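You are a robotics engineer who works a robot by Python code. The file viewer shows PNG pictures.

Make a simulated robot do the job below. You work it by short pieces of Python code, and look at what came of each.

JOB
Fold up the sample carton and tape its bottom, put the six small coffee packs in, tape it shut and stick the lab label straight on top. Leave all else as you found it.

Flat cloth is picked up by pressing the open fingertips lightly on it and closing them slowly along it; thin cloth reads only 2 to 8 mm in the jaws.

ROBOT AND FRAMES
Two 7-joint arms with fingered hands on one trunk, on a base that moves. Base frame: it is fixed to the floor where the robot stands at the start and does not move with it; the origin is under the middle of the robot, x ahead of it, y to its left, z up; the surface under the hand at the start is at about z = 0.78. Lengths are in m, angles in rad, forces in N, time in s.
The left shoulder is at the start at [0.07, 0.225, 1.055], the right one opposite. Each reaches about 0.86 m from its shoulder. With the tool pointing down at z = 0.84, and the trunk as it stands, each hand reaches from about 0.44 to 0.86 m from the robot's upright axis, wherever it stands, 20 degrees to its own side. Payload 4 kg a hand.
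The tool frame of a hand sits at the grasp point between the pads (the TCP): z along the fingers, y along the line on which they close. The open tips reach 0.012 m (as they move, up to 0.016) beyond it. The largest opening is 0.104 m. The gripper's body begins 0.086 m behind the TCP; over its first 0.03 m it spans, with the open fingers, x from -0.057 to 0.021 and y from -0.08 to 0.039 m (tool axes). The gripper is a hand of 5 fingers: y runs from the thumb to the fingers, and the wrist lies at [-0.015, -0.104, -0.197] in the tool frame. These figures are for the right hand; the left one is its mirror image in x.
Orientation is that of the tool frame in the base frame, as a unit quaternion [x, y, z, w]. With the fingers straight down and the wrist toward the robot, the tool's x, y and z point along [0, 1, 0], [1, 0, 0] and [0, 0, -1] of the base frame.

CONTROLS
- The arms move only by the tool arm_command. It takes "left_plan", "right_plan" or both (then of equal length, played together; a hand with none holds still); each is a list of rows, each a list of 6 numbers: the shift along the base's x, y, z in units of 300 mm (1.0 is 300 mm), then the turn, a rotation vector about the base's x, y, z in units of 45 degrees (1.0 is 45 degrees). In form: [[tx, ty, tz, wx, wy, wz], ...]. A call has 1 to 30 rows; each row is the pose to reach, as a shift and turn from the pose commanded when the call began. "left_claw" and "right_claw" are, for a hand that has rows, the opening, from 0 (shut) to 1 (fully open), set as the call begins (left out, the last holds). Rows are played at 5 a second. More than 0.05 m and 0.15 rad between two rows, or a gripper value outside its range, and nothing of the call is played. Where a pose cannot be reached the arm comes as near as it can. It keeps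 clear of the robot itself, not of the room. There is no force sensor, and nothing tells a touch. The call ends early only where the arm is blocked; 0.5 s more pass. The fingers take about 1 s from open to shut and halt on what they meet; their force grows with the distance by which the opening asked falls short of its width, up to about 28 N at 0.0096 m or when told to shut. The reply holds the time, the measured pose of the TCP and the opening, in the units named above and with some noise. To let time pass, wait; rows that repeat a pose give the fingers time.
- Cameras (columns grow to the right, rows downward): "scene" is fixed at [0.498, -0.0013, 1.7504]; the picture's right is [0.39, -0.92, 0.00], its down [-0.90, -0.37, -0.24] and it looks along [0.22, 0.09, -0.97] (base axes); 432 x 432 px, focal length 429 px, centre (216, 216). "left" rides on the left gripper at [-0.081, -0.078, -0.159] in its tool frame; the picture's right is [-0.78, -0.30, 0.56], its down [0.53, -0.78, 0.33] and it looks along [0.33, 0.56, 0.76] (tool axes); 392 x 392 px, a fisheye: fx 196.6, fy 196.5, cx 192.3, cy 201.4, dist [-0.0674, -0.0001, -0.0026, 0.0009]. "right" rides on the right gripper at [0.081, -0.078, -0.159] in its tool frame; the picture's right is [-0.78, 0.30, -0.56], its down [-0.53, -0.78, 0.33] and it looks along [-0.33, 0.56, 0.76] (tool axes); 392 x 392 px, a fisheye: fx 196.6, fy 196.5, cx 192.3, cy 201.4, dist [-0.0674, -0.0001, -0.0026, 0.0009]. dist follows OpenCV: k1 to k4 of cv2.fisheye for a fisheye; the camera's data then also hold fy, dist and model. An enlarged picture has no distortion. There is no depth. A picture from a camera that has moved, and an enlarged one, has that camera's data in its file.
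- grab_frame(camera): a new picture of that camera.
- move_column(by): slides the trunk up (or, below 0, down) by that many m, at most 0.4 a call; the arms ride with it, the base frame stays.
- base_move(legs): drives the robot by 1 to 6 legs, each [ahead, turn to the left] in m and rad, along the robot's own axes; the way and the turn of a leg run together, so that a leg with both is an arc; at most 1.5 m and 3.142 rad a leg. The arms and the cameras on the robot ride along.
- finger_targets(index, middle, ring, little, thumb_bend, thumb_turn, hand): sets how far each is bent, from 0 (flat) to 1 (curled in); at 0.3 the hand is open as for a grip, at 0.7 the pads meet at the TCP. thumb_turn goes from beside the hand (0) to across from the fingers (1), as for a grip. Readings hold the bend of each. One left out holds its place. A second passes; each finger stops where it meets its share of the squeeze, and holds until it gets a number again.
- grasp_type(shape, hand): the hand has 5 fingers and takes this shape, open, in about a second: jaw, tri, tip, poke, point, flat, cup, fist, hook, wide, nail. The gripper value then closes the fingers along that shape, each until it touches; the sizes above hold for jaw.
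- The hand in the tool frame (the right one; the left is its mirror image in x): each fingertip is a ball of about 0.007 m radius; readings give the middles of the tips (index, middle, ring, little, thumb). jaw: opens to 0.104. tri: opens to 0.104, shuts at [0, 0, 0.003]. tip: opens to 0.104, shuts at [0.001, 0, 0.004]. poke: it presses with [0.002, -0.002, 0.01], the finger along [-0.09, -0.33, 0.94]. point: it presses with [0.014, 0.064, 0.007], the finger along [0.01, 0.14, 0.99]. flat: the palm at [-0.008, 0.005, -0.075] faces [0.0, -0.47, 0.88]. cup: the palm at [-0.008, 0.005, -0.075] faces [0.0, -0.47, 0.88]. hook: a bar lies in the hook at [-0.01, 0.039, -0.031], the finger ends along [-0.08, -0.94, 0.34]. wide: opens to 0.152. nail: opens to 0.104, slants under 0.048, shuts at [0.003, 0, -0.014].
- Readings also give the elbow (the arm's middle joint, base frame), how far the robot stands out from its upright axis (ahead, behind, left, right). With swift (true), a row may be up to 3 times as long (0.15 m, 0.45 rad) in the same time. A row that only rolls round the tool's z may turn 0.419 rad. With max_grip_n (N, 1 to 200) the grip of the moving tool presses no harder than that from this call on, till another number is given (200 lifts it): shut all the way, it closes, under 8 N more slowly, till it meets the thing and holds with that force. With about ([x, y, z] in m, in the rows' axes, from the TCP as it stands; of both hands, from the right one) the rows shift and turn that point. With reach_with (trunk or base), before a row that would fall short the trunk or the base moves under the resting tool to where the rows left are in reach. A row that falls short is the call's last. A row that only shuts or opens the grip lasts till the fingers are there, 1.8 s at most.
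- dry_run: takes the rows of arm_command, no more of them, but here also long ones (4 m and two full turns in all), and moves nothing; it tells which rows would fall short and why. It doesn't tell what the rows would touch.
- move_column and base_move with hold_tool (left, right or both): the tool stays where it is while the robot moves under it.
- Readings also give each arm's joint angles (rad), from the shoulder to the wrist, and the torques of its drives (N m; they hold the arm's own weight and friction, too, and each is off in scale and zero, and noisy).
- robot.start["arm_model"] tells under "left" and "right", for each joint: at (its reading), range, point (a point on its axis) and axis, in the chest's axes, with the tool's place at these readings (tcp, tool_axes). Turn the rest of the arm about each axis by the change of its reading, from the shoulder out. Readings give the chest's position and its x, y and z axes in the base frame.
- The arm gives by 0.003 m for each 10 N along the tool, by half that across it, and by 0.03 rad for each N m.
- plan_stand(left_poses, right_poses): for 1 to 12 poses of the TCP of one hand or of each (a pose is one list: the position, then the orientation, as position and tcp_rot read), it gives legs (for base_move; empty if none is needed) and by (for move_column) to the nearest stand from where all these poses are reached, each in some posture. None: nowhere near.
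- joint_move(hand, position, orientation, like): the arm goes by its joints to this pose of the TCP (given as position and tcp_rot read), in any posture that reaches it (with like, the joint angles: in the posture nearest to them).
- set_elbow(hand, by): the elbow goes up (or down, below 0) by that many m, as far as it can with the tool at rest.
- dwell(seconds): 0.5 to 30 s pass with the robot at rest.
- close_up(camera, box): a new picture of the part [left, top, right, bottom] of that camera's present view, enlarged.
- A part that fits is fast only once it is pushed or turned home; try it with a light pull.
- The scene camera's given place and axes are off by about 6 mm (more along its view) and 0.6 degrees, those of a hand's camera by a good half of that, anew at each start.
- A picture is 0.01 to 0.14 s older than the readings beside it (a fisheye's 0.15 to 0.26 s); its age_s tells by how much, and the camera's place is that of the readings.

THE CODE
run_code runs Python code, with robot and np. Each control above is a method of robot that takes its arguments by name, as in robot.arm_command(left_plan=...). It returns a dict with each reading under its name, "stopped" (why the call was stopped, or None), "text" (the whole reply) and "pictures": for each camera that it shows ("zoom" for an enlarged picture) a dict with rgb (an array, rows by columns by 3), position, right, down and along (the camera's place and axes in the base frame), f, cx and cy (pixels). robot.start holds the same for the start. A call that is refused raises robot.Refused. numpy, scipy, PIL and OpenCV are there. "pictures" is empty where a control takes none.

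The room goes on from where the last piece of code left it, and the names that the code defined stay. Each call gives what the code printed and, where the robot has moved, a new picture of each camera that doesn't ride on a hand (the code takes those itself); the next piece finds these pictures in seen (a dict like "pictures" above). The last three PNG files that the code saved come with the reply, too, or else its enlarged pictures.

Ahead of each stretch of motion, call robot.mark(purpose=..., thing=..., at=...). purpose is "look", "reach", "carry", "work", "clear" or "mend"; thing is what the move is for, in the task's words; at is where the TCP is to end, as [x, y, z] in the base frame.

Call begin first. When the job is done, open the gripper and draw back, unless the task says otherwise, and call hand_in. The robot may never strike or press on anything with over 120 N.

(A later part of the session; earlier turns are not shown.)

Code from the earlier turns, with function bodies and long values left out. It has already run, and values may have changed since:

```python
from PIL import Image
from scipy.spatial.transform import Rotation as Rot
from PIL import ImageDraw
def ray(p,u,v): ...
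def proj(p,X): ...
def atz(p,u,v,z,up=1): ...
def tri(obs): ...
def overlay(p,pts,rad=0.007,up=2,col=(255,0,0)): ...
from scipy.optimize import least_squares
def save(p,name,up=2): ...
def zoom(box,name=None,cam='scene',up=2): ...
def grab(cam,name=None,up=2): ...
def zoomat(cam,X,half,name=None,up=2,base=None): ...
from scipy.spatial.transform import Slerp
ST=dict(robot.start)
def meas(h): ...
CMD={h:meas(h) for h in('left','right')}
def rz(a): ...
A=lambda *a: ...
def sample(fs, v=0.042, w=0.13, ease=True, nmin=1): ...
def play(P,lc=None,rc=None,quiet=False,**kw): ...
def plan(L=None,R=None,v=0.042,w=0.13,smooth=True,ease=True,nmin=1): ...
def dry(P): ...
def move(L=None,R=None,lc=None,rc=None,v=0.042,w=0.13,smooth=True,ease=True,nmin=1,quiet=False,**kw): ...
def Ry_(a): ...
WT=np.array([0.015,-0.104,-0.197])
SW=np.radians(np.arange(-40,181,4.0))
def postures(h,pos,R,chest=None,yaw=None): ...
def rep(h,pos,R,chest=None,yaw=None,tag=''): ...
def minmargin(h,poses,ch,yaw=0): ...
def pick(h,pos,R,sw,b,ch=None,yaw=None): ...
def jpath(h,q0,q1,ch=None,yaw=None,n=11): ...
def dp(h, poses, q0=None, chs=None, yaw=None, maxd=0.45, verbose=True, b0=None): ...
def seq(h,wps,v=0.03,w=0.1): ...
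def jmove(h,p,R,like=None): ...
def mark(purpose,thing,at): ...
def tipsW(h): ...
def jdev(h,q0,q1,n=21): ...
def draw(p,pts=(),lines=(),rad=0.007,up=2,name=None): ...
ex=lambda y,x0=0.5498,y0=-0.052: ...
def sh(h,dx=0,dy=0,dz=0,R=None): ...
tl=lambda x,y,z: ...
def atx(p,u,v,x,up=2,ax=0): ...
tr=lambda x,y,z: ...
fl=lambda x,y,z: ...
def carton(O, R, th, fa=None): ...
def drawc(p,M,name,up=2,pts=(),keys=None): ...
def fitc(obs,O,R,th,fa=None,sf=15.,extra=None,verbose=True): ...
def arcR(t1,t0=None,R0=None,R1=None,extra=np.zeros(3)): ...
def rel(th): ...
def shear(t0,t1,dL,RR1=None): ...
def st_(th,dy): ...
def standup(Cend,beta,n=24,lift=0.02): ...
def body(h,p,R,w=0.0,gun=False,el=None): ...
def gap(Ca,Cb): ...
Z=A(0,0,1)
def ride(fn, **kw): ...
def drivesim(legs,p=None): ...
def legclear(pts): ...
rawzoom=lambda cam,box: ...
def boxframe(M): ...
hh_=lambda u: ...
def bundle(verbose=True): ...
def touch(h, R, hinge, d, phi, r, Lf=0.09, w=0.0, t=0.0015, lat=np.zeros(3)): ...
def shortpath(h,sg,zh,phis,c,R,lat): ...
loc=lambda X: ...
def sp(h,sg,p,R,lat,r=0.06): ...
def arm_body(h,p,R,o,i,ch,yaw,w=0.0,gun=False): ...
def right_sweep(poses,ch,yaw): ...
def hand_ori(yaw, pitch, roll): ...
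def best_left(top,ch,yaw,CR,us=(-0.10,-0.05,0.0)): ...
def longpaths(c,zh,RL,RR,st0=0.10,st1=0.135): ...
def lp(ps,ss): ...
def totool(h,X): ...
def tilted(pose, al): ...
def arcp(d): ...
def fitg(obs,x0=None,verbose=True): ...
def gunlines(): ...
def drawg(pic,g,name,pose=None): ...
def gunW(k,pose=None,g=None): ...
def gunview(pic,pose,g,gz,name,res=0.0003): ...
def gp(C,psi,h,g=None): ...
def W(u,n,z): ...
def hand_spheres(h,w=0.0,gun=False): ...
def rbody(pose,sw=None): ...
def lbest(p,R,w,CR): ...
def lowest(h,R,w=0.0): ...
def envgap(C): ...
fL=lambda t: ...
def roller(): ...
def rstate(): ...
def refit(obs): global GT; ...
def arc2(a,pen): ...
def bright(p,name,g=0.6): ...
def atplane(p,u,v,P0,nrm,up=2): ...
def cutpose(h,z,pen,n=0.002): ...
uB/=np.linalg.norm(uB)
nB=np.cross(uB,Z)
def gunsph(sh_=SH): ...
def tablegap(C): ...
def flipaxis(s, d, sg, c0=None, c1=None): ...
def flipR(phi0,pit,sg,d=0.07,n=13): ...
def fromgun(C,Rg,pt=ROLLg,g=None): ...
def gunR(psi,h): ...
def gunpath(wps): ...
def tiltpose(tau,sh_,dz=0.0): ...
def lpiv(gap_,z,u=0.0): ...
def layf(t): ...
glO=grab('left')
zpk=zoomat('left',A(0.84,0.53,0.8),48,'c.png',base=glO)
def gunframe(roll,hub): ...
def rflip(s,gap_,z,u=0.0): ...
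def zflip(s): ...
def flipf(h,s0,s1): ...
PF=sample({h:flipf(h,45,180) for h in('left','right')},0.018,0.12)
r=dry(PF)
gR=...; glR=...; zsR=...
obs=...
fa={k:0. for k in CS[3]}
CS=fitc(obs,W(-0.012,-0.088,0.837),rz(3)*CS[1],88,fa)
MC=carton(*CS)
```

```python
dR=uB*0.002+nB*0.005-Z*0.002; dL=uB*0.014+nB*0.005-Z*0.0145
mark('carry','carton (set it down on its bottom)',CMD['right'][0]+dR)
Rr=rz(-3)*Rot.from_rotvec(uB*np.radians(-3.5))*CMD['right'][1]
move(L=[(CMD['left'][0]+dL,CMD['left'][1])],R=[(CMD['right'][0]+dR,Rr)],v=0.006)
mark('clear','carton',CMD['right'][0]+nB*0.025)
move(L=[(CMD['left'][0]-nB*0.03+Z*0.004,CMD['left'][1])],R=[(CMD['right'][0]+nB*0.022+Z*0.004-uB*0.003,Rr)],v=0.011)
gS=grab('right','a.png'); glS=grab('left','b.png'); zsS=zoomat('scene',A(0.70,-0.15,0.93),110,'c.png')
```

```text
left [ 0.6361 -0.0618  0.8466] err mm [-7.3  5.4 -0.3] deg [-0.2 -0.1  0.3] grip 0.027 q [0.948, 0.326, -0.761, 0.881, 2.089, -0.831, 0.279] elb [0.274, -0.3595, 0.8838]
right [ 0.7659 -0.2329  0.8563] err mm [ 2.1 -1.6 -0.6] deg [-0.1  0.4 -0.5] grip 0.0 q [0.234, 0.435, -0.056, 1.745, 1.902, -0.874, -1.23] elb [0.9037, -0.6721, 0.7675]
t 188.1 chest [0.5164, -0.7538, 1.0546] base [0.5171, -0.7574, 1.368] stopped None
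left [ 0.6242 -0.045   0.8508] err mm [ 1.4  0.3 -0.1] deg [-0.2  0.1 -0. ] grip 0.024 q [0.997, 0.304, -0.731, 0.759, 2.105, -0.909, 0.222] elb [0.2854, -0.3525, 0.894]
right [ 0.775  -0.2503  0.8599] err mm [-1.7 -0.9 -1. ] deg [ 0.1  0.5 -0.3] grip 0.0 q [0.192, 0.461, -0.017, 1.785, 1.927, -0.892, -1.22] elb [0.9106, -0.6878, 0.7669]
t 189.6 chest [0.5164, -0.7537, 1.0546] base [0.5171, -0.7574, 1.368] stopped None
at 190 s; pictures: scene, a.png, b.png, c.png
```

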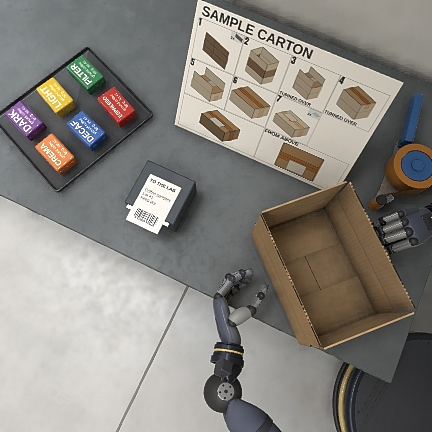

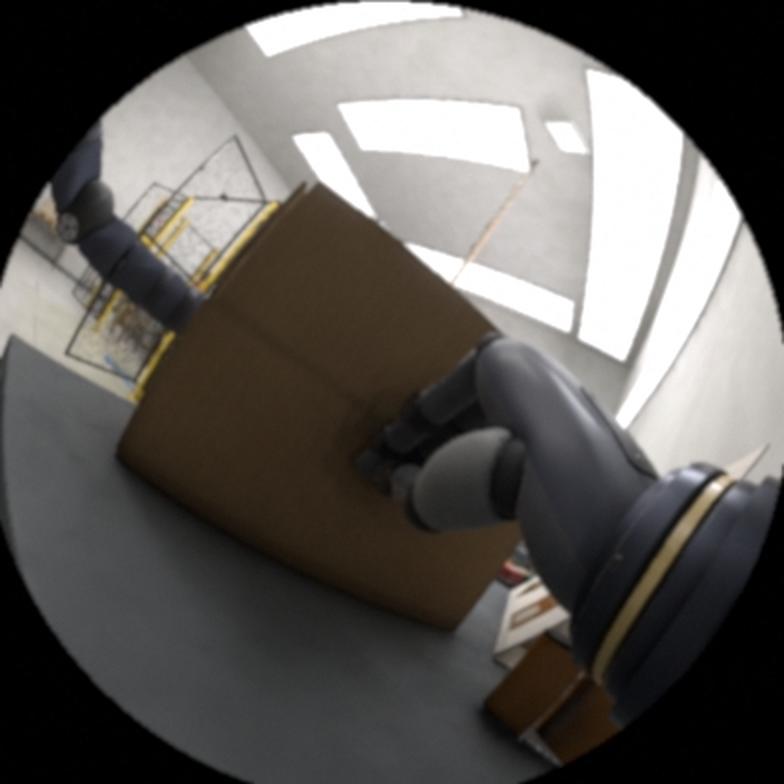

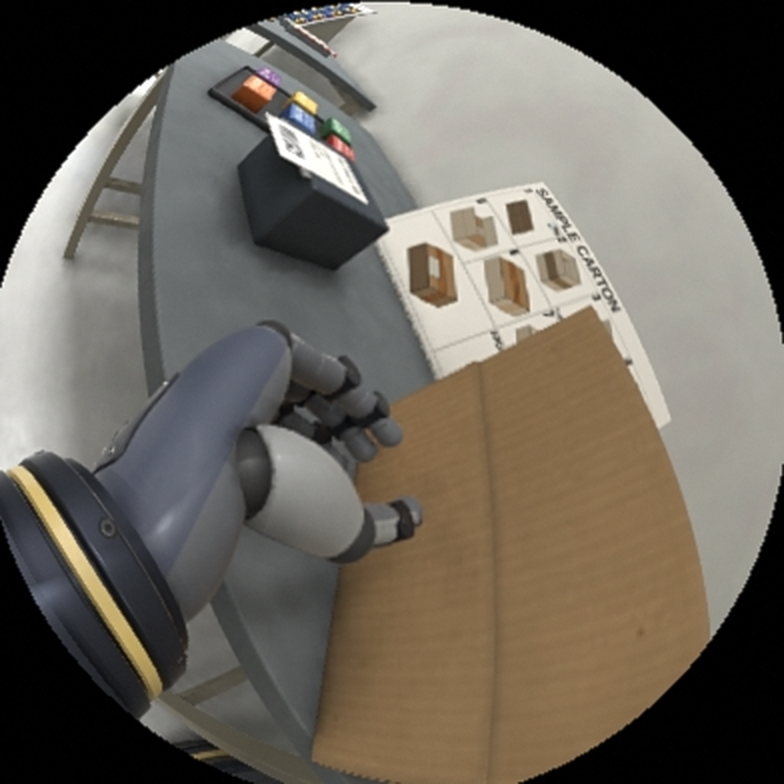

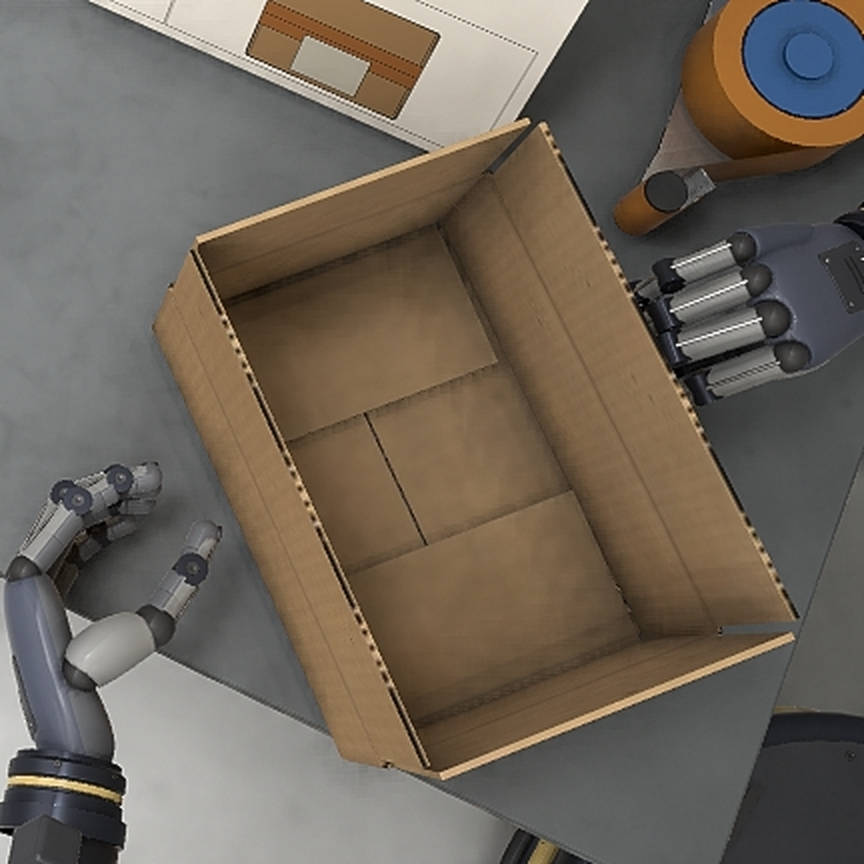

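```python
obs=[(zsS,171,287,2,'BL',1),(zsS,490,174,2,'TL',0),(zsS,721,630,2,'TL',1),(zsS,387,766,2,'BL',0),(zsS,193,250,2,'BLn',2),(zsS,426,767,2,'BLn',3),(zsS,544,125,2,'TLn',3),(zsS,796,616,2,'TLn',2),
(zsS,198,240,2,'TSn',3),(zsS,528,121,2,'TSn',2),(zsS,441,775,2,'BSn',2),(zsS,792,636,2,'BSn',3),(zsS,152,327,2,'BL',2),(zsS,342,757,2,'BL',3),
(gS,116,454,2,'TL',2),(gS,452,631,2,'TL',3),(gS,316,180,2,'TLn',2),(glS,591,305,2,'BLn',2),(glS,478,361,2,'BL',1),(glS,312,760,2,'BL',3)]
CS=fitc(obs,*CS); MC=carton(*CS); cB,uB,nB=boxframe(MC); bet=np.degrees(np.arctan2(nB[1],nB[0])); print(cB,bet)
for k in('BL','TL'): print(k,[loc(x).tolist() for x in MC[k]])
print('floor',loc(tri([(zsS,497,362,2),(zsS,497,362,2)])[0]) if 0 else '')
zsp=zoom([0,40,160,200],'a.png'); zpk2=zoomat('left',A(0.84,0.53,0.8),34,base=glO) if 0 else None
save(zpk,'b.png',2)
```

```text
O [ 0.635  -0.0924  0.8335] euler zyx [ 151.2   89.5 -164.2] theta 87.9 {'BLn': -1.0, 'TSn': -0.3, 'TLn': -0.9, 'BSn': -1.4, 'BLf': 0.0, 'TSf': 0.0, 'TLf': 0.0, 'BSf': 0.0}
res mm [1.3, 2.5, 3.3, 0.3, 1.2, 0.8, 1.6, 2.6, 0.5, 0.5, 0.7, 0.5, 2.2, 2.1, 1.3, 2.2, 1.8, 0.5, 0.4, 1.6]
[ 0.6967 -0.1579  0.    ] -44.58720925803991
BL [[-0.127, -0.089, 0.885], [0.134, -0.089, 0.884], [0.134, -0.09, 0.782], [-0.127, -0.09, 0.783]]
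TL [[0.127, 0.09, 0.882], [-0.134, 0.09, 0.883], [-0.134, 0.089, 0.781], [0.127, 0.089, 0.78]]
floor
at 190 s; pictures: a.png, b.png
```

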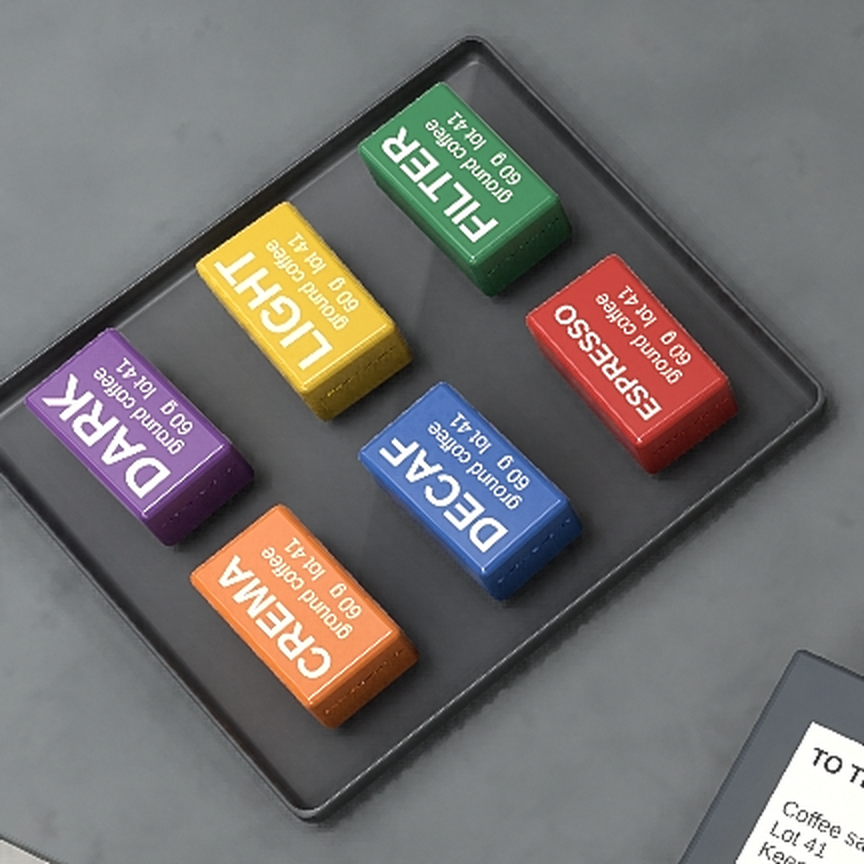

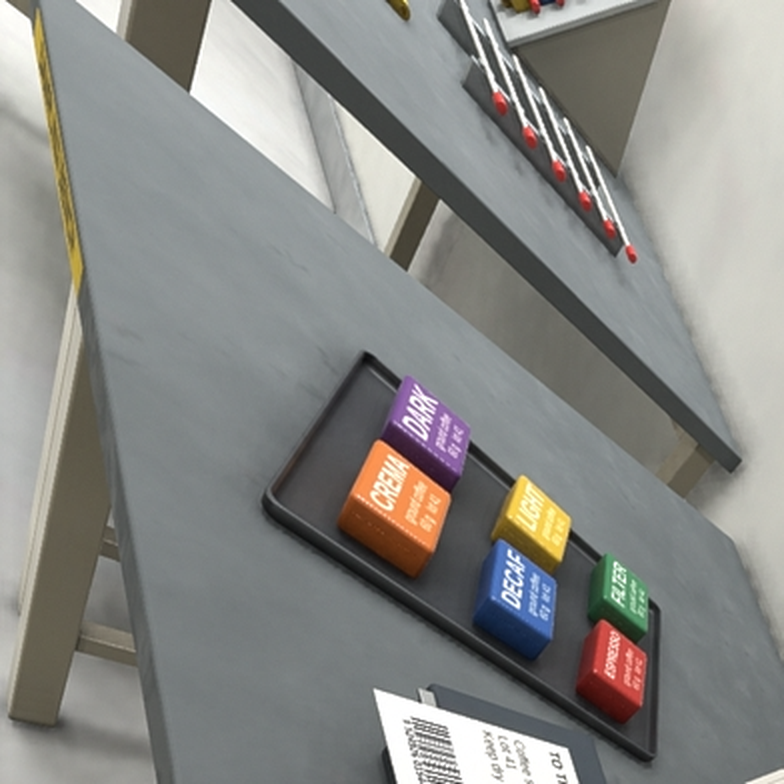

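```python
PK={'CREMA':[(188,572),(280,502),(404,634),(314,706),(418,660),(330,730)],'DECAF':[(357,450),(443,380),(570,504),(486,575),(584,532),(500,601)],'ESPRESSO':[(524,314),(612,251),(727,381),(641,448),(739,410),(652,476)],
'DARK':[(24,394),(110,326),(238,450),(152,520),(256,478),(172,547)],'LIGHT':[(193,263),(287,199),(398,328),(309,394),(413,358),(326,422)],'FILTER':[(356,145),(442,80),(560,202),(476,268),(574,233),(491,297)]}
PL={'CREMA':{0:(383,440),1:(452,493),2:(424,556),3:(340,505),4:(419,579),5:(338,530)},'DECAF':{0:(497,540),1:(558,577),2:(543,634),3:(477,590)},'ESPRESSO':{0:(601,621),1:(648,654),2:(634,706),3:(583,672)}}
SG=np.array([[1,1,1],[1,-1,1],[-1,-1,1],[-1,1,1],[-1,-1,0],[-1,1,0]])*A(.5,.5,1)
def pkc(x,y,a,dims,z0): return A(x,y,z0)+rz(a).apply(SG*dims)
def resp(v):
    r=[]
    for i,k in enumerate(PK):
        C=pkc(*v[4+3*i:7+3*i],v[:3],v[3])
        for pic,dd in((zsp,dict(enumerate(PK[k]))),(zpk,PL.get(k,{}))):
            for j,(u,w_) in dd.items():
                o,d=ray(pic,(u+.5)/2-.5,(w_+.5)/2-.5); w=C[j]-o; r+=list((w-d*(w@d))/0.001)
    return np.array(r+[(v[3]-0.785)/0.002])
v0=[0.08,0.045,0.035,0.785]+[c for xy in[(0.72,0.49),(0.8,0.45),(0.88,0.42),(0.76,0.6),(0.85,0.56),(0.93,0.52)] for c in(*xy,65)]
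s_=least_squares(resp,v0,loss='soft_l1'); v=s_.x; print('dims',v[:3].round(4),'floor',v[3].round(4),'rms',np.sqrt((s_.fun**2).mean()))
PACK={k:v[4+3*i:7+3*i].copy() for i,k in enumerate(PK)}; PD=v[:3].copy(); PZ=v[3]
for k in PACK: print(k,PACK[k].round(3))
print('tray',[atz(zsp,*p,0.793,2).round(3).tolist() for p in[(470,38),(826,398),(305,818)]],tri([(zsp,305,812,2),(zpk,266,498,2)]),tri([(zsp,822,398,2),(zpk,654,755,2)]))
```

```text
dims [0.0865 0.0491 0.0254] floor 0.7857 rms 1.7088040562831879
CREMA [ 0.721  0.498 66.163]
DECAF [ 0.803  0.459 67.877]
ESPRESSO [ 0.887  0.421 63.135]
DARK [ 0.769  0.606 68.462]
LIGHT [ 0.853  0.568 63.864]
FILTER [ 0.937  0.53  66.107]
tray [[1.011, 0.568, 0.793], [0.908, 0.334, 0.793], [0.64, 0.456, 0.793]] (array([0.6414, 0.4601, 0.7886]), [0.0018, 0.0018]) (array([0.9074, 0.3366, 0.7927]), [0.0004, 0.0004])
at 190 s; pictures: none, as the robot has not moved
```

```python
def drawsph(pic,C,name):
    im=overlay(pic,(),0.007,2); d=ImageDraw.Draw(im)
    for c in C:
        v=c[:3]-pic['position']; a=np.cross(v,[0.3,0.2,1]); a/=np.linalg.norm(a); b=np.cross(v,a); b/=np.linalg.norm(b); t=np.linspace(0,2*np.pi,24)
        d.line([tuple(x) for x in (proj(pic,c[:3]+c[3]*(np.outer(np.cos(t),a)+np.outer(np.sin(t),b)))+.5)*2-.5],fill=(0,255,255),width=1)
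    im.save(name)
zh=zoom([150,255,327,432]); C=body('left',*meas('left'),0.024,el=ST['left_elbow']); drawsph(zh,C[36:],'a.png'); save(zh,'b.png',2)
gg=grab('right'); zh2=zoomat('right',meas('left')[0]+meas('left')[1].apply([-0.03,-0.09,-0.18]),45,base=gg); bright(zh2,'c.png')
print(robot.start.keys()); print(robot.start['text'][:1500])
```

```text
dict_keys(['stopped', 'text', 'time', 'left_position', 'left_tcp_rot', 'left_grip_width', 'left_shape', 'left_bend', 'left_fingertips', 'left_joint angles', 'left_joint torques', 'left_elbow', 'right_position', 'right_tcp_rot', 'right_grip_width', 'right_shape', 'right_bend', 'right_fingertips', 'right_joint angles', 'right_joint torques', 'right_elbow', 'trunk travel left (down, up)', 'robot x, y, heading', 'stands out', 'chest position', 'chest axes', 'pictures', 'arm_model'])
time: 0.0
left_position: [0.4616, 0.3077, 0.9961]
left_tcp_rot: [0.707, 0.707, 0.0, 0.001]
left_grip_width: 0.1036
left_shape: jaw
left_bend: [0.3, 0.3, 0.3, 0.3, 0.3, 0.97]
left_fingertips: [[-0.0065, 0.058, 0.0029], [0.0111, 0.0593, 0.0037], [0.0281, 0.0599, 0.0004], [0.0431, 0.0575, -0.0187], [0.0004, -0.0587, 0.0015]]
left_joint angles: [0.99, 0.998, -0.302, 2.176, 1.162, -1.941, 0.716]
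left_joint torques: [10.65, 3.82, 4.85, -0.57, -0.48, 0.54, 0.26]
left_elbow: [0.2342, 0.4961, 0.9703]
right_position: [0.526, -0.1604, 1.0509]
right_tcp_rot: [0.707, 0.707, 0.0, 0.0]
right_grip_width: 0.1036
right_shape: jaw
right_bend: [0.3, 0.3, 0.3, 0.3, 0.3, 0.97]
right_fingertips: [[0.0063, 0.0579, 0.0028], [-0.0114, 0.0592, 0.0037], [-0.0277, 0.0592, 0.0006], [-0.0431, 0.057, -0.019], [-0.0004, -0.0591, 0.0019]]
right_joint angles: [1.639, 0.693, -1.012, 1.902, -1.943, 1.85, -2.11]
right_joint torques: [15.22, -1.32, 5.36, -1.14, -0.49, -0.18, -0.05]
right_elbow: [0.3332, -0.4223, 1.0834]
trunk travel left (down, up): [-0.55, 0.39]
robot x, y, heading: [0.0014, -0.0007, 0.001]
stands out: [0.602, 0.27, 0.581, 0.5]
chest position: [0.001, -0.0005, 1.0541]
chest axes: [[1.0, 0.0, -0.0002], [0.0, 1.0, -0.0001], [0.0002, 0.0001, 1.0]]
at 190 s; pictures: a.png, b.png, c.png
```

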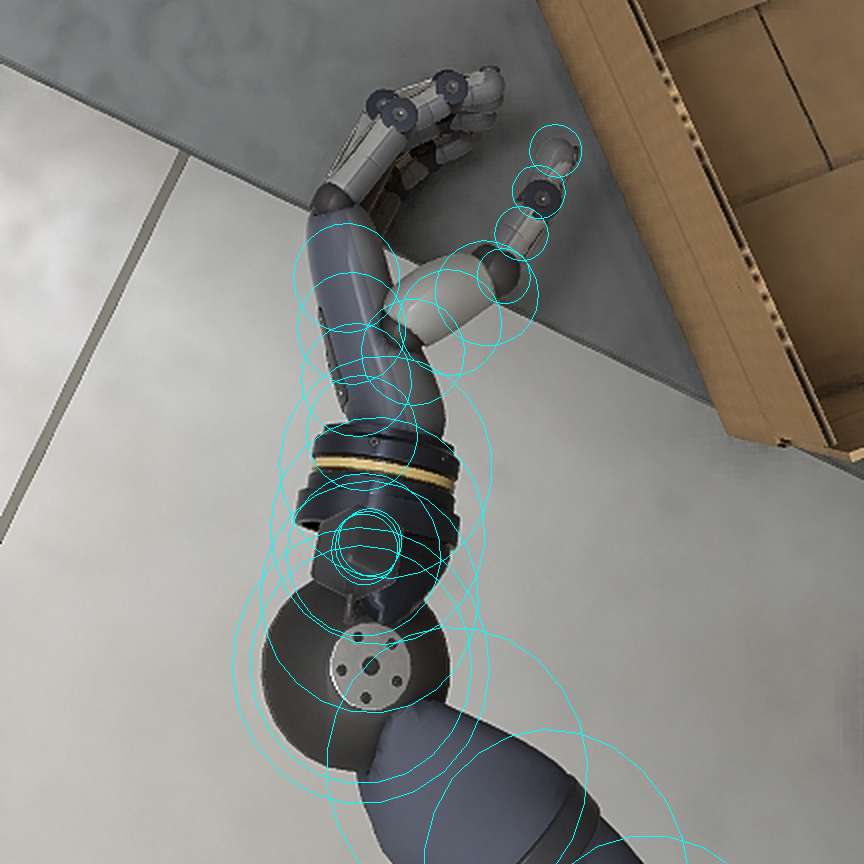

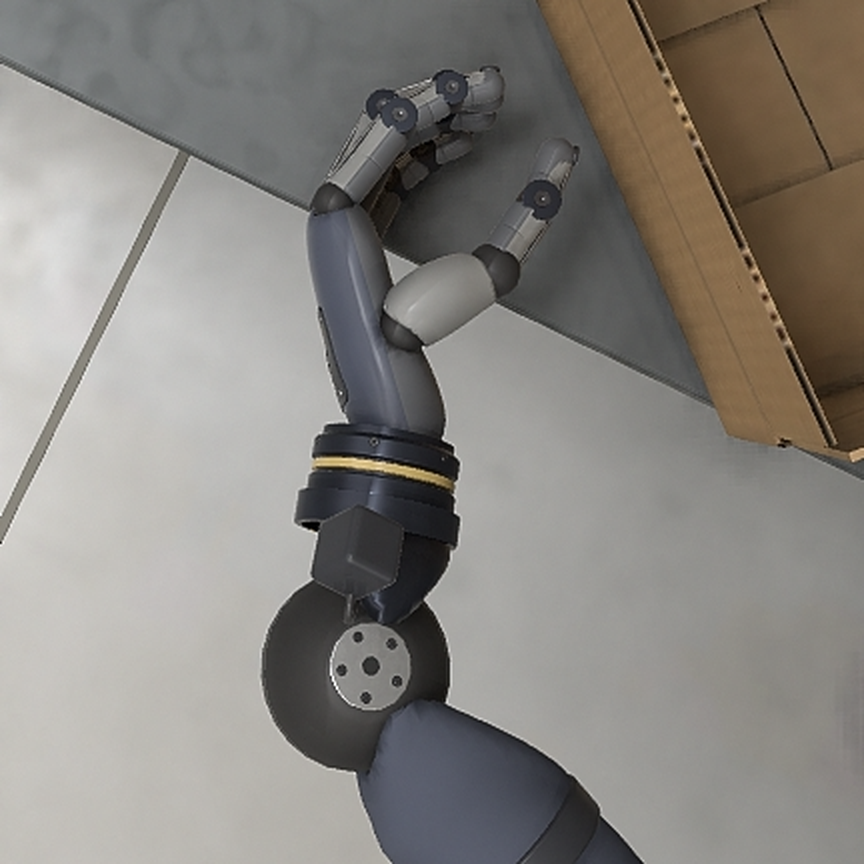

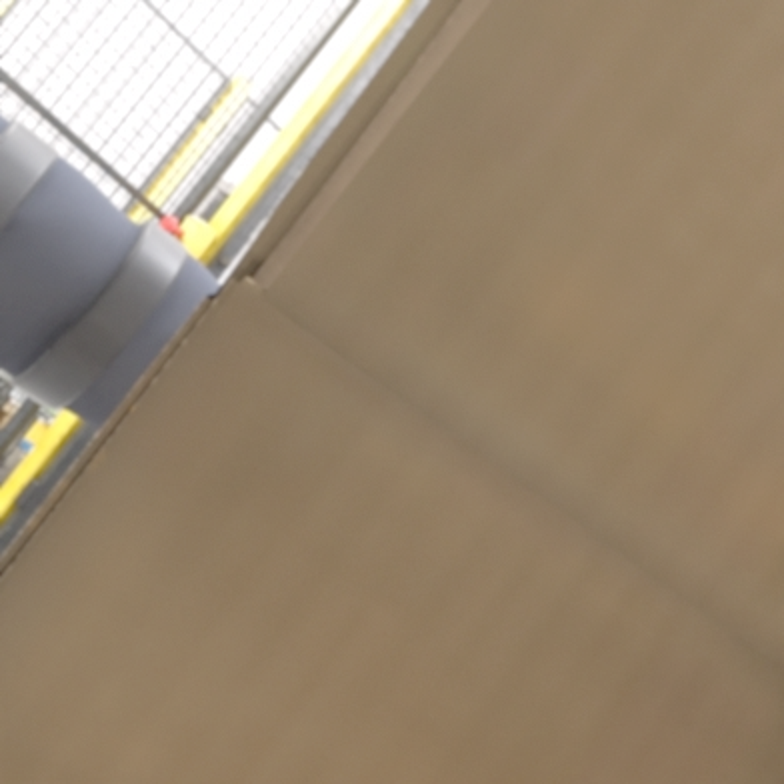

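```python
pL,RL_=meas('left')
def ontool(pic,u,v,x):
    X=atplane(pic,u,v,pL+RL_.apply([x,0,0]),RL_.apply([1,0,0])); return RL_.inv().apply(X-pL).round(3)
for nm,u,v,x in [('itip',487,88,-0.006),('DIP',451,87,-0.012),('PIP',399,114,-0.013),('mPIP',382,103,0.004),('MCP',330,198,-0.012),('ttip',556,158,0),('tIP',542,198,-0.008),('tMCP',497,270,-0.004),('tCMC',403,325,-0.006),('cuff',385,470,0.015),('wrist',356,675,0.015),('cam',358,550,-0.09)]: print(nm,ontool(zh,u,v,x))
def hs2(h,w):
    yt=w/2+0.007; C=[]; k=w/0.104
    def cap(a,b,r,n=4,r2=None):
        for t in np.linspace(0,1,n): C.append([*(np.array(a)*(1-t)+np.array(b)*t),r+(0 if r2 is None else (r2-r)*t)])
    for x,dz,dy in((0.006,0,0),(-0.011,0,0.005),(-0.028,-0.004,0.004),(-0.043,-0.016,0)):
        T=(x,yt,0.004+dz); D=(x*1.05,0.017+0.044*k+dy*.5,-0.010-0.002*k+dz); P_=(x*1.1+0.001,0.030+0.027*k+dy*(1-k*.4),-0.031-0.006*k+dz*.8); M=(x*1.15+0.003,0.026,-0.077+dz*0.5)
        cap(T,D,0.008,3,0.009); cap(D,P_,0.009,3,0.0095); cap(P_,M,0.0095,4,0.011)
    for x in(0.004,-0.017,-0.038): cap((x,0.018,-0.086),(x*0.6-0.006,-0.04,-0.128),0.017,4,0.021)
    T=(0,-yt,0.003); I_=(0,-0.025-0.034*k+0.008*(1-k),-0.015); M=(0.001,-0.031-0.024*k,-0.049); Cm=(0,-0.02,-0.09)
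    cap(T,I_,0.009,3,0.0095); cap(I_,M,0.009,3,0.012); cap(M,Cm,0.014,4,0.018)
    cap((-0.015,-0.058,-0.14),(-0.015,-0.085,-0.172),0.035,3); C.append([-0.015,-0.104,-0.197,0.040])
    C.append([0.086,-0.085,-0.168,0.021]); cap((0.03,-0.08,-0.165),(0.07,-0.083,-0.167),0.009,3)
    C=np.array(C)
    if h=='left': C[:,0]*=-1
    return C
def body2(h,p,R,w,el=None):
    C=hs2(h,w).copy(); C[:,:3]=R.apply(C[:,:3])+p
    if el is not None:
        wr=p+R.apply(WT*(A(-1,1,1) if h=='right' else 1)); C=np.vstack([C]+[[*(wr*(1-t)+np.array(el)*t),0.038+0.008*t] for t in np.linspace(0,1,12)])
    return C
drawsph(zh,body2('left',pL,RL_,0.024,ST['left_elbow']),'a.png')
def wallgap(C,ztop=0.975):
    l=np.stack([(C[:,:3]-cB)@uB,(C[:,:3]-cB)@nB,C[:,2]],1); l[:,0]+=l[:,1]*0.037; out={}
    for nm,lo,hi in(('far',(0.129,-0.09),(0.132,0.09)),('near',(-0.132,-0.09),(-0.129,0.09)),('TL',(-0.132,0.0885),(0.132,0.0915)),('BL',(-0.132,-0.0915),(0.132,-0.0885))):
        q=np.clip(l,[*lo,0.78],[*hi,ztop]); out[nm]=float((np.linalg.norm(l-q,axis=1)-C[:,3]).min())
    return out
for u in (-0.078,-0.07,0,0.07,0.078):
    best=[]
    for pit in range(-26,17,4):
      for rol in (-16,-12,-8,-4,0,4,8,12,16):
        for n in np.arange(-0.04,0.031,0.005):
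            R=hand_ori(bet+90,pit,rol); p=W(u,n,0.807); g=wallgap(body2('left',p,R,0.06)); best.append((round(min(min(g.values()),0.012)-abs(pit)*0.0001-abs(rol)*0.00005,4),pit,rol,round(n,3),{k:round(x,3) for k,x in g.items()}))
    best.sort(key=lambda x:-x[0]); print(u,best[0])
```

```text
itip [-0.006  0.019 -0.   ]
DIP [-0.012  0.029 -0.012]
PIP [-0.013  0.036 -0.036]
mPIP [ 0.004  0.049 -0.034]
MCP [-0.012  0.031 -0.081]
ttip [ 0.    -0.021 -0.   ]
tIP [-0.008 -0.03  -0.019]
tMCP [-0.004 -0.037 -0.053]
tCMC [-0.006 -0.027 -0.096]
cuff [ 0.015 -0.059 -0.14 ]
wrist [ 0.015 -0.106 -0.201]
cam [-0.09  -0.086 -0.173]
-0.078 (0.0059, -26, 0, np.float64(0.03), {'far': 0.135, 'near': 0.009, 'TL': 0.01, 'BL': 0.061})
-0.07 (0.0096, -22, -4, np.float64(-0.01), {'far': 0.132, 'near': 0.013, 'TL': 0.015, 'BL': 0.016})
0 (0.011, -6, -8, np.float64(-0.0), {'far': 0.067, 'near': 0.016, 'TL': 0.012, 'BL': 0.014})
0.07 (0.0055, 10, -4, np.float64(-0.015), {'far': 0.008, 'near': 0.021, 'TL': 0.007, 'BL': 0.007})
0.078 (0.0011, 14, 0, np.float64(-0.025), {'far': 0.002, 'near': 0.017, 'TL': 0.006, 'BL': 0.006})
at 190 s; pictures: a.png
```

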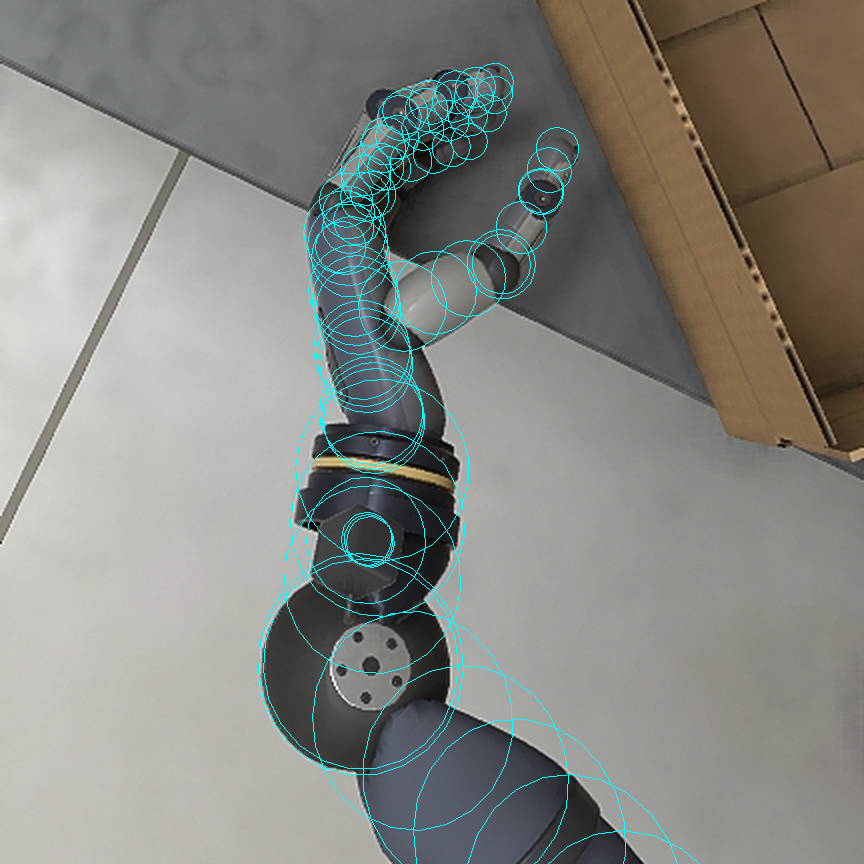

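```python
_hs2=hs2
def hs2(h,w):
    C=_hs2(h,w).copy(); C[13:19,1]+=0.003; C[23:29,1]+=0.002; return C
SLOT={'near':(-0.070,-0.010,-22,-4),'mid':(-0.001,-0.006,-4,-6),'far':(0.068,-0.014,9,-5)}
def placepose(slot,z): u,n,pit,rol=SLOT[slot]; return W(u,n,z),hand_ori(bet+90,pit,rol)
def pickpose(k,pit,rol,z):
    x,y,a=PACK[k]; R=hand_ori(a-90,pit,rol); return A(x,y,z)-rz(a-90).apply([0,0.005,0]),R
picks=[pickpose(k,p,-5,0.804) for k,p in(('CREMA',-10),('DARK',0),('ESPRESSO',0),('FILTER',5),('LIGHT',-10))]
places=[placepose(s,z) for s in SLOT for z in(0.806,1.02)]
res=[]
for bx in (0.20,0.24):
  for by in (0.0,0.06,0.12,0.18):
    for hd in (-45,-30,-15,0):
      for cz in (1.1,1.18,1.26):
        c_=A(bx,by,cz); yw=np.radians(hd); m=minmargin('left',picks+places,c_,yw)[0]
        if m<0.2: continue
        g=[]
        for q in places[::2]:
            o,D=postures('left',*q,c_,yw); g.append([min(wallgap(body2('left',*q,0.06,o['el'][np.abs(np.degrees(SW)-sw).argmin()])[-12:]).values()) for sw in(30,60)])
        Dm=max(postures('left',*q,c_,yw)[1] for q in picks+places)
        res.append((round(m,2),round(Dm,3),bx,by,hd,cz,np.min(g,0).round(3).tolist()))
res.sort(key=lambda r:-(min(r[0],0.5)+10*min(r[6][0],0.012)))
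for r in res[:25]: print(r)
```

```text
(np.float64(0.33), np.float64(0.627), 0.2, 0.12, -30, 1.26, [-0.026, -0.018])
(np.float64(0.28), np.float64(0.596), 0.2, 0.18, -45, 1.26, [-0.027, -0.018])
(np.float64(0.26), np.float64(0.598), 0.24, 0.12, -30, 1.26, [-0.028, -0.019])
(np.float64(0.31), np.float64(0.597), 0.2, 0.12, -30, 1.18, [-0.039, -0.028])
(np.float64(0.3), np.float64(0.576), 0.2, 0.12, -30, 1.1, [-0.039, -0.033])
(np.float64(0.26), np.float64(0.564), 0.2, 0.18, -45, 1.18, [-0.039, -0.027])
(np.float64(0.22), np.float64(0.544), 0.24, 0.12, -30, 1.1, [-0.036, -0.038])
(np.float64(0.24), np.float64(0.612), 0.2, 0.06, -30, 1.1, [-0.038, -0.034])
(np.float64(0.24), np.float64(0.63), 0.24, 0.0, -15, 1.1, [-0.038, -0.033])
(np.float64(0.22), np.float64(0.542), 0.2, 0.18, -45, 1.1, [-0.037, -0.036])
(np.float64(0.24), np.float64(0.631), 0.2, 0.06, -30, 1.18, [-0.039, -0.03])
(np.float64(0.23), np.float64(0.626), 0.2, 0.06, -15, 1.1, [-0.039, -0.037])
(np.float64(0.22), np.float64(0.614), 0.24, 0.06, -15, 1.18, [-0.038, -0.029])
(np.float64(0.23), np.float64(0.566), 0.24, 0.12, -30, 1.18, [-0.039, -0.027])
(np.float64(0.22), np.float64(0.594), 0.24, 0.06, -15, 1.1, [-0.039, -0.033])
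at 190 s; pictures: none, as the robot has not moved
```

```python
def slotpose(u,n,pit,rol,z): R=hand_ori(bet,pit,rol); return W(u-0.005,n,z),R
for nm,u,n,pit in(('near a',-0.035,-0.034,-23),('near b',0.06,-0.034,-23),('far a',-0.035,0.021,-12),('far b',0.06,0.021,-12)):
    for rol in(0,-5,-10):
        print(nm,rol,{k:round(x,3) for k,x in wallgap(body2('left',*slotpose(u,n,pit,rol,0.806),0.058)).items()})
picks=[pickpose(k,-11,-5,0.804) for k in PACK]
places=[slotpose(u,n,p,-5,z) for u,n,p in((-0.035,-0.034,-23),(0.06,-0.034,-23),(-0.035,0.021,-12),(0.06,0.021,-12)) for z in(0.806,1.02)]
res=[]
for bx in (0.20,0.24):
  for by in (0.0,0.06,0.12,0.18):
    for hd in (-45,-30,-15,0):
      for cz in (1.12,1.2,1.28):
        c_=A(bx,by,cz); yw=np.radians(hd); m=minmargin('left',picks+places,c_,yw)[0]
        if m<0.15: continue
        g=[]
        for q in places[::2]:
            o,D=postures('left',*q,c_,yw); g.append([min(wallgap(body2('left',*q,0.058,o['el'][np.abs(np.degrees(SW)-sw).argmin()])[-12:]).values()) for sw in(30,60,90)])
        Dm=max(postures('left',*q,c_,yw)[1] for q in picks+places)
        res.append((round(float(m),2),round(float(Dm),3),bx,by,hd,cz,np.min(g,0).round(3).tolist()))
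res.sort(key=lambda r:-(min(r[0],0.4)+15*min(r[6][1],0.012)))
for r in res[:20]: print(r)
```

```text
near a 0 {'far': 0.111, 'near': -0.002, 'TL': 0.052, 'BL': 0.011}
near a -5 {'far': 0.105, 'near': 0.01, 'TL': 0.052, 'BL': 0.011}
near a -10 {'far': 0.087, 'near': 0.026, 'TL': 0.052, 'BL': 0.011}
near b 0 {'far': 0.016, 'near': 0.077, 'TL': 0.052, 'BL': 0.011}
near b -5 {'far': 0.01, 'near': 0.095, 'TL': 0.052, 'BL': 0.011}
near b -10 {'far': -0.004, 'near': 0.113, 'TL': 0.052, 'BL': 0.011}
far a 0 {'far': 0.109, 'near': -0.008, 'TL': 0.0, 'BL': 0.027}
far a -5 {'far': 0.103, 'near': 0.006, 'TL': 0.0, 'BL': 0.025}
far a -10 {'far': 0.085, 'near': 0.022, 'TL': 0.0, 'BL': 0.023}
far b 0 {'far': 0.014, 'near': 0.077, 'TL': 0.0, 'BL': 0.027}
far b -5 {'far': 0.008, 'near': 0.094, 'TL': 0.0, 'BL': 0.025}
far b -10 {'far': -0.005, 'near': 0.111, 'TL': 0.0, 'BL': 0.023}
(0.58, 0.622, 0.2, 0.18, -45, 1.28, [0.003, 0.013, 0.021])
(0.54, 0.623, 0.24, 0.12, -30, 1.28, [0.002, 0.013, 0.021])
(0.5, 0.592, 0.24, 0.18, -45, 1.28, [0.001, 0.012, 0.02])
(0.56, 0.624, 0.24, 0.12, -45, 1.28, [-0.002, 0.01, 0.02])
(0.4, 0.6, 0.2, 0.18, -30, 1.2, [-0.002, 0.007, 0.018])
(0.32, 0.597, 0.24, 0.18, -30, 1.28, [0.007, 0.015, 0.022])
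(0.4, 0.567, 0.24, 0.18, -30, 1.2, [-0.006, 0.005, 0.018])
(0.29, 0.629, 0.2, 0.18, -30, 1.28, [0.011, 0.017, 0.021])
(0.52, 0.626, 0.2, 0.12, -30, 1.2, [-0.008, 0.004, 0.018])
(0.54, 0.592, 0.2, 0.18, -45, 1.2, [-0.009, 0.003, 0.017])
(0.6, 0.594, 0.24, 0.12, -30, 1.2, [-0.01, 0.003, 0.017])
(0.48, 0.56, 0.24, 0.18, -45, 1.2, [-0.013, 0.002, 0.016])
(0.52, 0.624, 0.2, 0.12, -45, 1.2, [-0.013, 0.0, 0.017])
(0.52, 0.626, 0.24, 0.06, -30, 1.2, [-0.014, -0.001, 0.017])
(0.44, 0.58, 0.2, 0.18, -30, 1.12, [-0.013, -0.002, 0.012])
(0.49, 0.594, 0.24, 0.12, -45, 1.2, [-0.018, -0.002, 0.016])
(0.43, 0.631, 0.24, 0.06, -45, 1.2, [-0.021, -0.004, 0.016])
(0.4, 0.548, 0.24, 0.18, -30, 1.12, [-0.017, -0.005, 0.012])
(0.23, 0.614, 0.24, 0.12, -15, 1.2, [-0.004, 0.006, 0.018])
(0.51, 0.607, 0.2, 0.12, -30, 1.12, [-0.019, -0.008, 0.012])
at 190 s; pictures: none, as the robot has not moved
```

```python
STP=A(0.225,0.165,np.radians(-38))
def rebase(pose,frm,to):
    # the same pose relative to the robot, when the base stands at 'to' instead of 'frm'
    Rr=rz(np.degrees(to[2]-frm[2])); return A(to[0],to[1],0)+Rr.apply(pose[0]-A(frm[0],frm[1],0)),Rr*pose[1]
B0=np.array(ST['robot x, y, heading'])
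d=STP[:2]-B0[:2]; Lc=np.linalg.norm(d); br=np.arctan2(d[1],d[0])
for ha in (32,36,40):
    a=np.radians(ha); legs=[[0,br+a-np.pi-B0[2]],[-Lc*a/np.sin(a),-2*a],[0,STP[2]-(br-a-np.pi)]]
    pts=drivesim(legs); print(ha,np.round(legs,3).tolist(),np.round(pts[-1],3),legclear(pts))
```

```text
32 [[0.0, -2.074], [-1.02, -1.117], [0.0, 1.159]] [ 0.225  0.165 -0.663] 0.3052353521037809
36 [[0.0, -2.004], [-1.034, -1.257], [0.0, 1.229]] [ 0.225  0.165 -0.663] 0.3204985699396688
40 [[0.0, -1.934], [-1.051, -1.396], [0.0, 1.299]] [ 0.225  0.165 -0.663] 0.33545295063531244
at 190 s; pictures: none, as the robot has not moved
```

```python
mark('clear','carton',CMD['left'][0]+Z*0.226)
ride(robot.move_column,by=0.226)
ch=np.array(ST['chest position']); B0=np.array(ST['robot x, y, heading'])
TL_=rebase(pickpose('CREMA',-11,-5,1.09),STP,B0)
TR_=(A(0.517,-0.757,0)+rz(78.4).apply([0.44,-0.17,1.14]),hand_ori(55,0,0))
print(TL_[0],TR_[0]); rep('left',*TL_); rep('right',*TR_)
sl=Slerp([0,1],Rot.concatenate([CMD['left'][1],TL_[1]])); sr=Slerp([0,1],Rot.concatenate([CMD['right'][1],TR_[1]]))
P=plan(L=[(A(0.33,-0.16,1.09),sl(0.5)),TL_],R=[(A(0.78,-0.31,1.125),sr(0.4)),TR_],v=0.047,w=0.14)
dp('left',P['left'],q0=ST['left_joint angles']); dp('right',P['right'],q0=ST['right_joint angles']); dry(P)
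print([round(min(wallgap(body2('right',*q,0)).values()),3) for q in P['right']])
```

```text
left [ 0.6238 -0.0454  1.0756] err mm [0. 0. 0.] deg [0. 0. 0.] grip 0.024 q [1.0, 0.309, -0.745, 0.764, 2.115, -0.902, 0.225] elb [0.2804, -0.3517, 1.118]
right [ 0.7753 -0.2493  1.0838] err mm [0. 0. 0.] deg [0. 0. 0.] grip 0.0 q [0.194, 0.476, -0.028, 1.792, 1.934, -0.881, -1.222] elb [0.9166, -0.6876, 0.9953]
t 193.3 chest [0.5176, -0.7527, 1.2789] base [0.5171, -0.7574, 1.368] stopped None
[ 0.0035 -0.4604  1.09  ] [ 0.772  -0.3602  1.14  ]
 l D0.36  | q6- sw 40..128(92) best 52 m0.26 [-0.9  0.7  1.5  2.1  1.4 -1.7 -0.1] | q6+ sw 108..128(24) best 112 m0.08 [ 1.1  2.5 -1.4  2.1 -1.1  0.8  2.9]
 r D0.28  | q6- sw 84..140(60) best 92 m0.16 [ 1.7  0.8 -1.5  2.4  1.2 -1.8  1.9] | q6+ sw 84..140(60) best 92 m0.16 [ 1.7  0.8 -1.5  2.4 -2.   1.8 -1.3]
left margin 0.26
   0 28 [ 0.88  0.27 -0.39  0.89  1.69 -1.05  0.37]
   2 36 [ 0.79  0.49 -0.38  1.21  1.58 -1.15  0.55]
   5 36 [ 0.61  0.69 -0.12  1.53  1.4  -1.44  0.63]
   8 48 [ 0.32  0.98  0.12  1.77  1.46 -1.53  0.58]
   11 52 [-0.25  1.04  0.73  1.94  1.47 -1.64  0.42]
   14 52 [-0.7   0.88  1.28  2.06  1.46 -1.73  0.15]
   17 52 [-0.88  0.71  1.54  2.09  1.45 -1.74 -0.1 ]
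right margin -0.03
   0 4 [ 0.21  0.13  0.27  1.87  1.55 -1.22 -1.05]
   2 4 [ 0.15  0.11  0.28  2.09  1.29 -1.19 -0.73]
   5 16 [ 0.11  0.29  0.15  2.35  0.89 -1.15 -0.13]
   8 28 [ 0.24  0.48 -0.06  2.51  0.54 -1.42  0.45]
   11 52 [ 0.68  0.78 -0.52  2.54  0.54 -1.74  1.07]
   14 68 [ 1.17  0.81 -0.95  2.45  0.81 -1.98  1.5 ]
   17 80 [ 1.48  0.78 -1.25  2.35  1.06 -2.    1.77]
18 rows: right hand would fall short: row 10, 11, 12, 13, 14 (row 10: joint 4 at its end (1 is at the shoulder); short by 0.005 m and 0.052 rad; another posture of the arm reaches the last pose; with reach_with the robot looks for a place from which the rows are in reach)
left fingertips at the last pose, as now bent (base frame): [[0.008, -0.441, 1.084], [-0.009, -0.442, 1.082], [-0.026, -0.442, 1.085], [-0.042, -0.438, 1.095], [0.003, -0.481, 1.091]]
right fingertips at the last pose, as now bent (base frame): [[0.767, -0.355, 1.137], [0.78, -0.363, 1.137], [0.797, -0.373, 1.141], [0.811, -0.38, 1.154], [0.773, -0.359, 1.141]]
[0.102, 0.112, 0.122, 0.132, 0.14, 0.148, 0.154, 0.158, 0.163, 0.167, 0.171, 0.173, 0.175, 0.177, 0.179, 0.18, 0.18, 0.18]
at 194 s; pictures: scene
```

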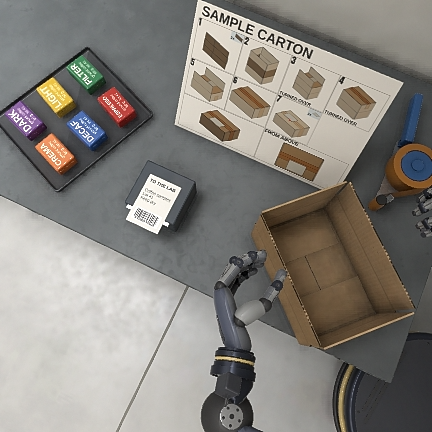

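```python
TL_=rebase((A(0.775,0.33,1.09),hand_ori(-24,-11,-5)),STP,B0)
TR_=(CMD['right'][0]+nB*0.11+Z*0.01,CMD['right'][1]); print(TL_[0]); rep('left',*TL_)
P=plan(L=[TL_],R=[TR_],v=0.047,w=0.14); r=dry(P)
a=np.radians(42); legs=[[0,br+a-np.pi-B0[2]],[-Lc*a/np.sin(a),-2*a],[0,STP[2]-(br-a-np.pi)]]; pts=drivesim(legs); print(np.round(legs,3),legclear(pts))
if 'every row' in r['text']:
    mark('reach','coffee packs',A(0.775,0.33,1.09))
    play(P,lc=0.68)
    print(ST['stands out'])
    ride(robot.base_move,legs=[[float(x) for x in l] for l in legs])
    glT=grab('left','l.png')
```

```text
[ 0.1249 -0.338   1.09  ]
 l D0.32  | q6- sw 40..180(120) best 56 m0.29 [-0.6  1.   1.   2.2  1.3 -1.7  0.4] | q6+ sw 40..180(112) best 64 m0.29 [ 2.4  2.1 -2.   2.2 -1.8  1.6 -2.7]
14 rows: every row is in reach
left fingertips at the last pose, as now bent (base frame): [[0.13, -0.319, 1.084], [0.113, -0.319, 1.082], [0.096, -0.319, 1.085], [0.08, -0.316, 1.095], [0.125, -0.359, 1.091]]
right fingertips at the last pose, as now bent (base frame): [[0.846, -0.329, 1.095], [0.856, -0.318, 1.096], [0.872, -0.305, 1.099], [0.889, -0.302, 1.108], [0.853, -0.326, 1.097]]
[[ 0.    -1.899]
 [-1.06  -1.466]
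 [ 0.     1.334]] 0.3426534287247877
left [ 0.1246 -0.3374  1.0927] err mm [-0.3  0.6  2.7] deg [ 0.2 -0.1 -0.3] grip 0.0696 q [0.922, 2.098, -1.087, 2.218, 1.63, -0.862, 0.501] elb [0.0035, -0.6896, 1.3784]
right [ 0.8536 -0.3265  1.0968] err mm [-0.  0.  3.] deg [ 0.  0. -0.] grip 0.0 q [-0.012, 0.59, 0.251, 1.854, 2.128, -1.047, -1.262] elb [0.9344, -0.7532, 1.0088]
t 199.1 chest [0.5167, -0.7525, 1.28] base [0.5171, -0.7574, 1.368] stopped None
[0.53, 0.27, 0.587, 0.492]
left [0.7899 0.3313 1.0925] err mm [0. 0. 0.] deg [0. 0. 0.] grip 0.0696 q [0.92, 2.098, -1.086, 2.217, 1.634, -0.862, 0.497] elb [0.5355, 0.6044, 1.379]
right [ 0.463  -0.3217  1.0954] err mm [0. 0. 0.] deg [0. 0. 0.] grip 0.0 q [-0.014, 0.586, 0.253, 1.854, 2.126, -1.051, -1.26] elb [0.047, -0.1979, 1.0082]
t 212.4 chest [0.2392, 0.1741, 1.2816] base [0.2405, 0.1763, -0.687] stopped None
at 213 s; pictures: scene, l.png
```

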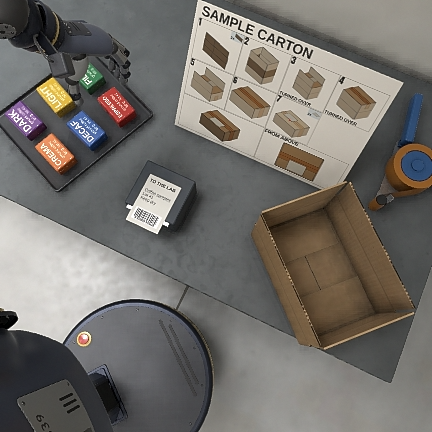

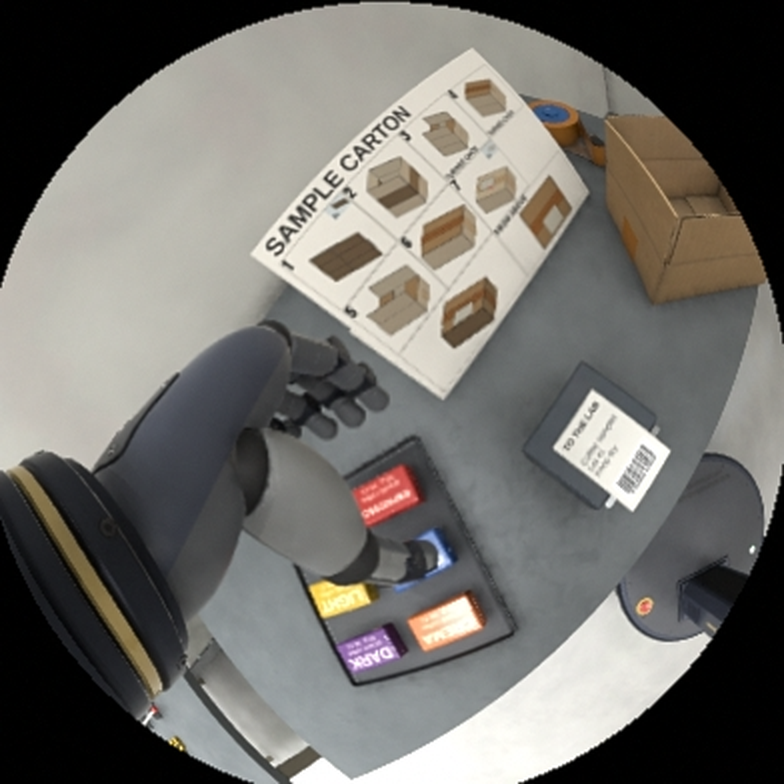

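```python
ch=np.array(ST['chest position']); yawB=ST['robot x, y, heading'][2]
zs_=zoom([40,20,150,130]); im=overlay(zs_,tipsW('left'),0.007,2); im.save('a.png')
zpl=zoom([150,215,280,345],'b.png',cam='left'); im=Image.open('b.png'); d=ImageDraw.Draw(im)
for k in PACK:
    C=pkc(*PACK[k],PD,PZ); d.line([tuple(x) for x in (proj(zpl,C[[0,1,2,3,0]])+.5)*2-.5],fill=(0,255,255)); d.line([tuple(x) for x in (proj(zpl,C[[2,4,5,3]])+.5)*2-.5],fill=(0,255,255))
im.save('b.png')
zlab2=zoom([255,175,345,265],'c.png',cam='left')
```

```text
at 216 s; pictures: a.png, b.png, c.png
```

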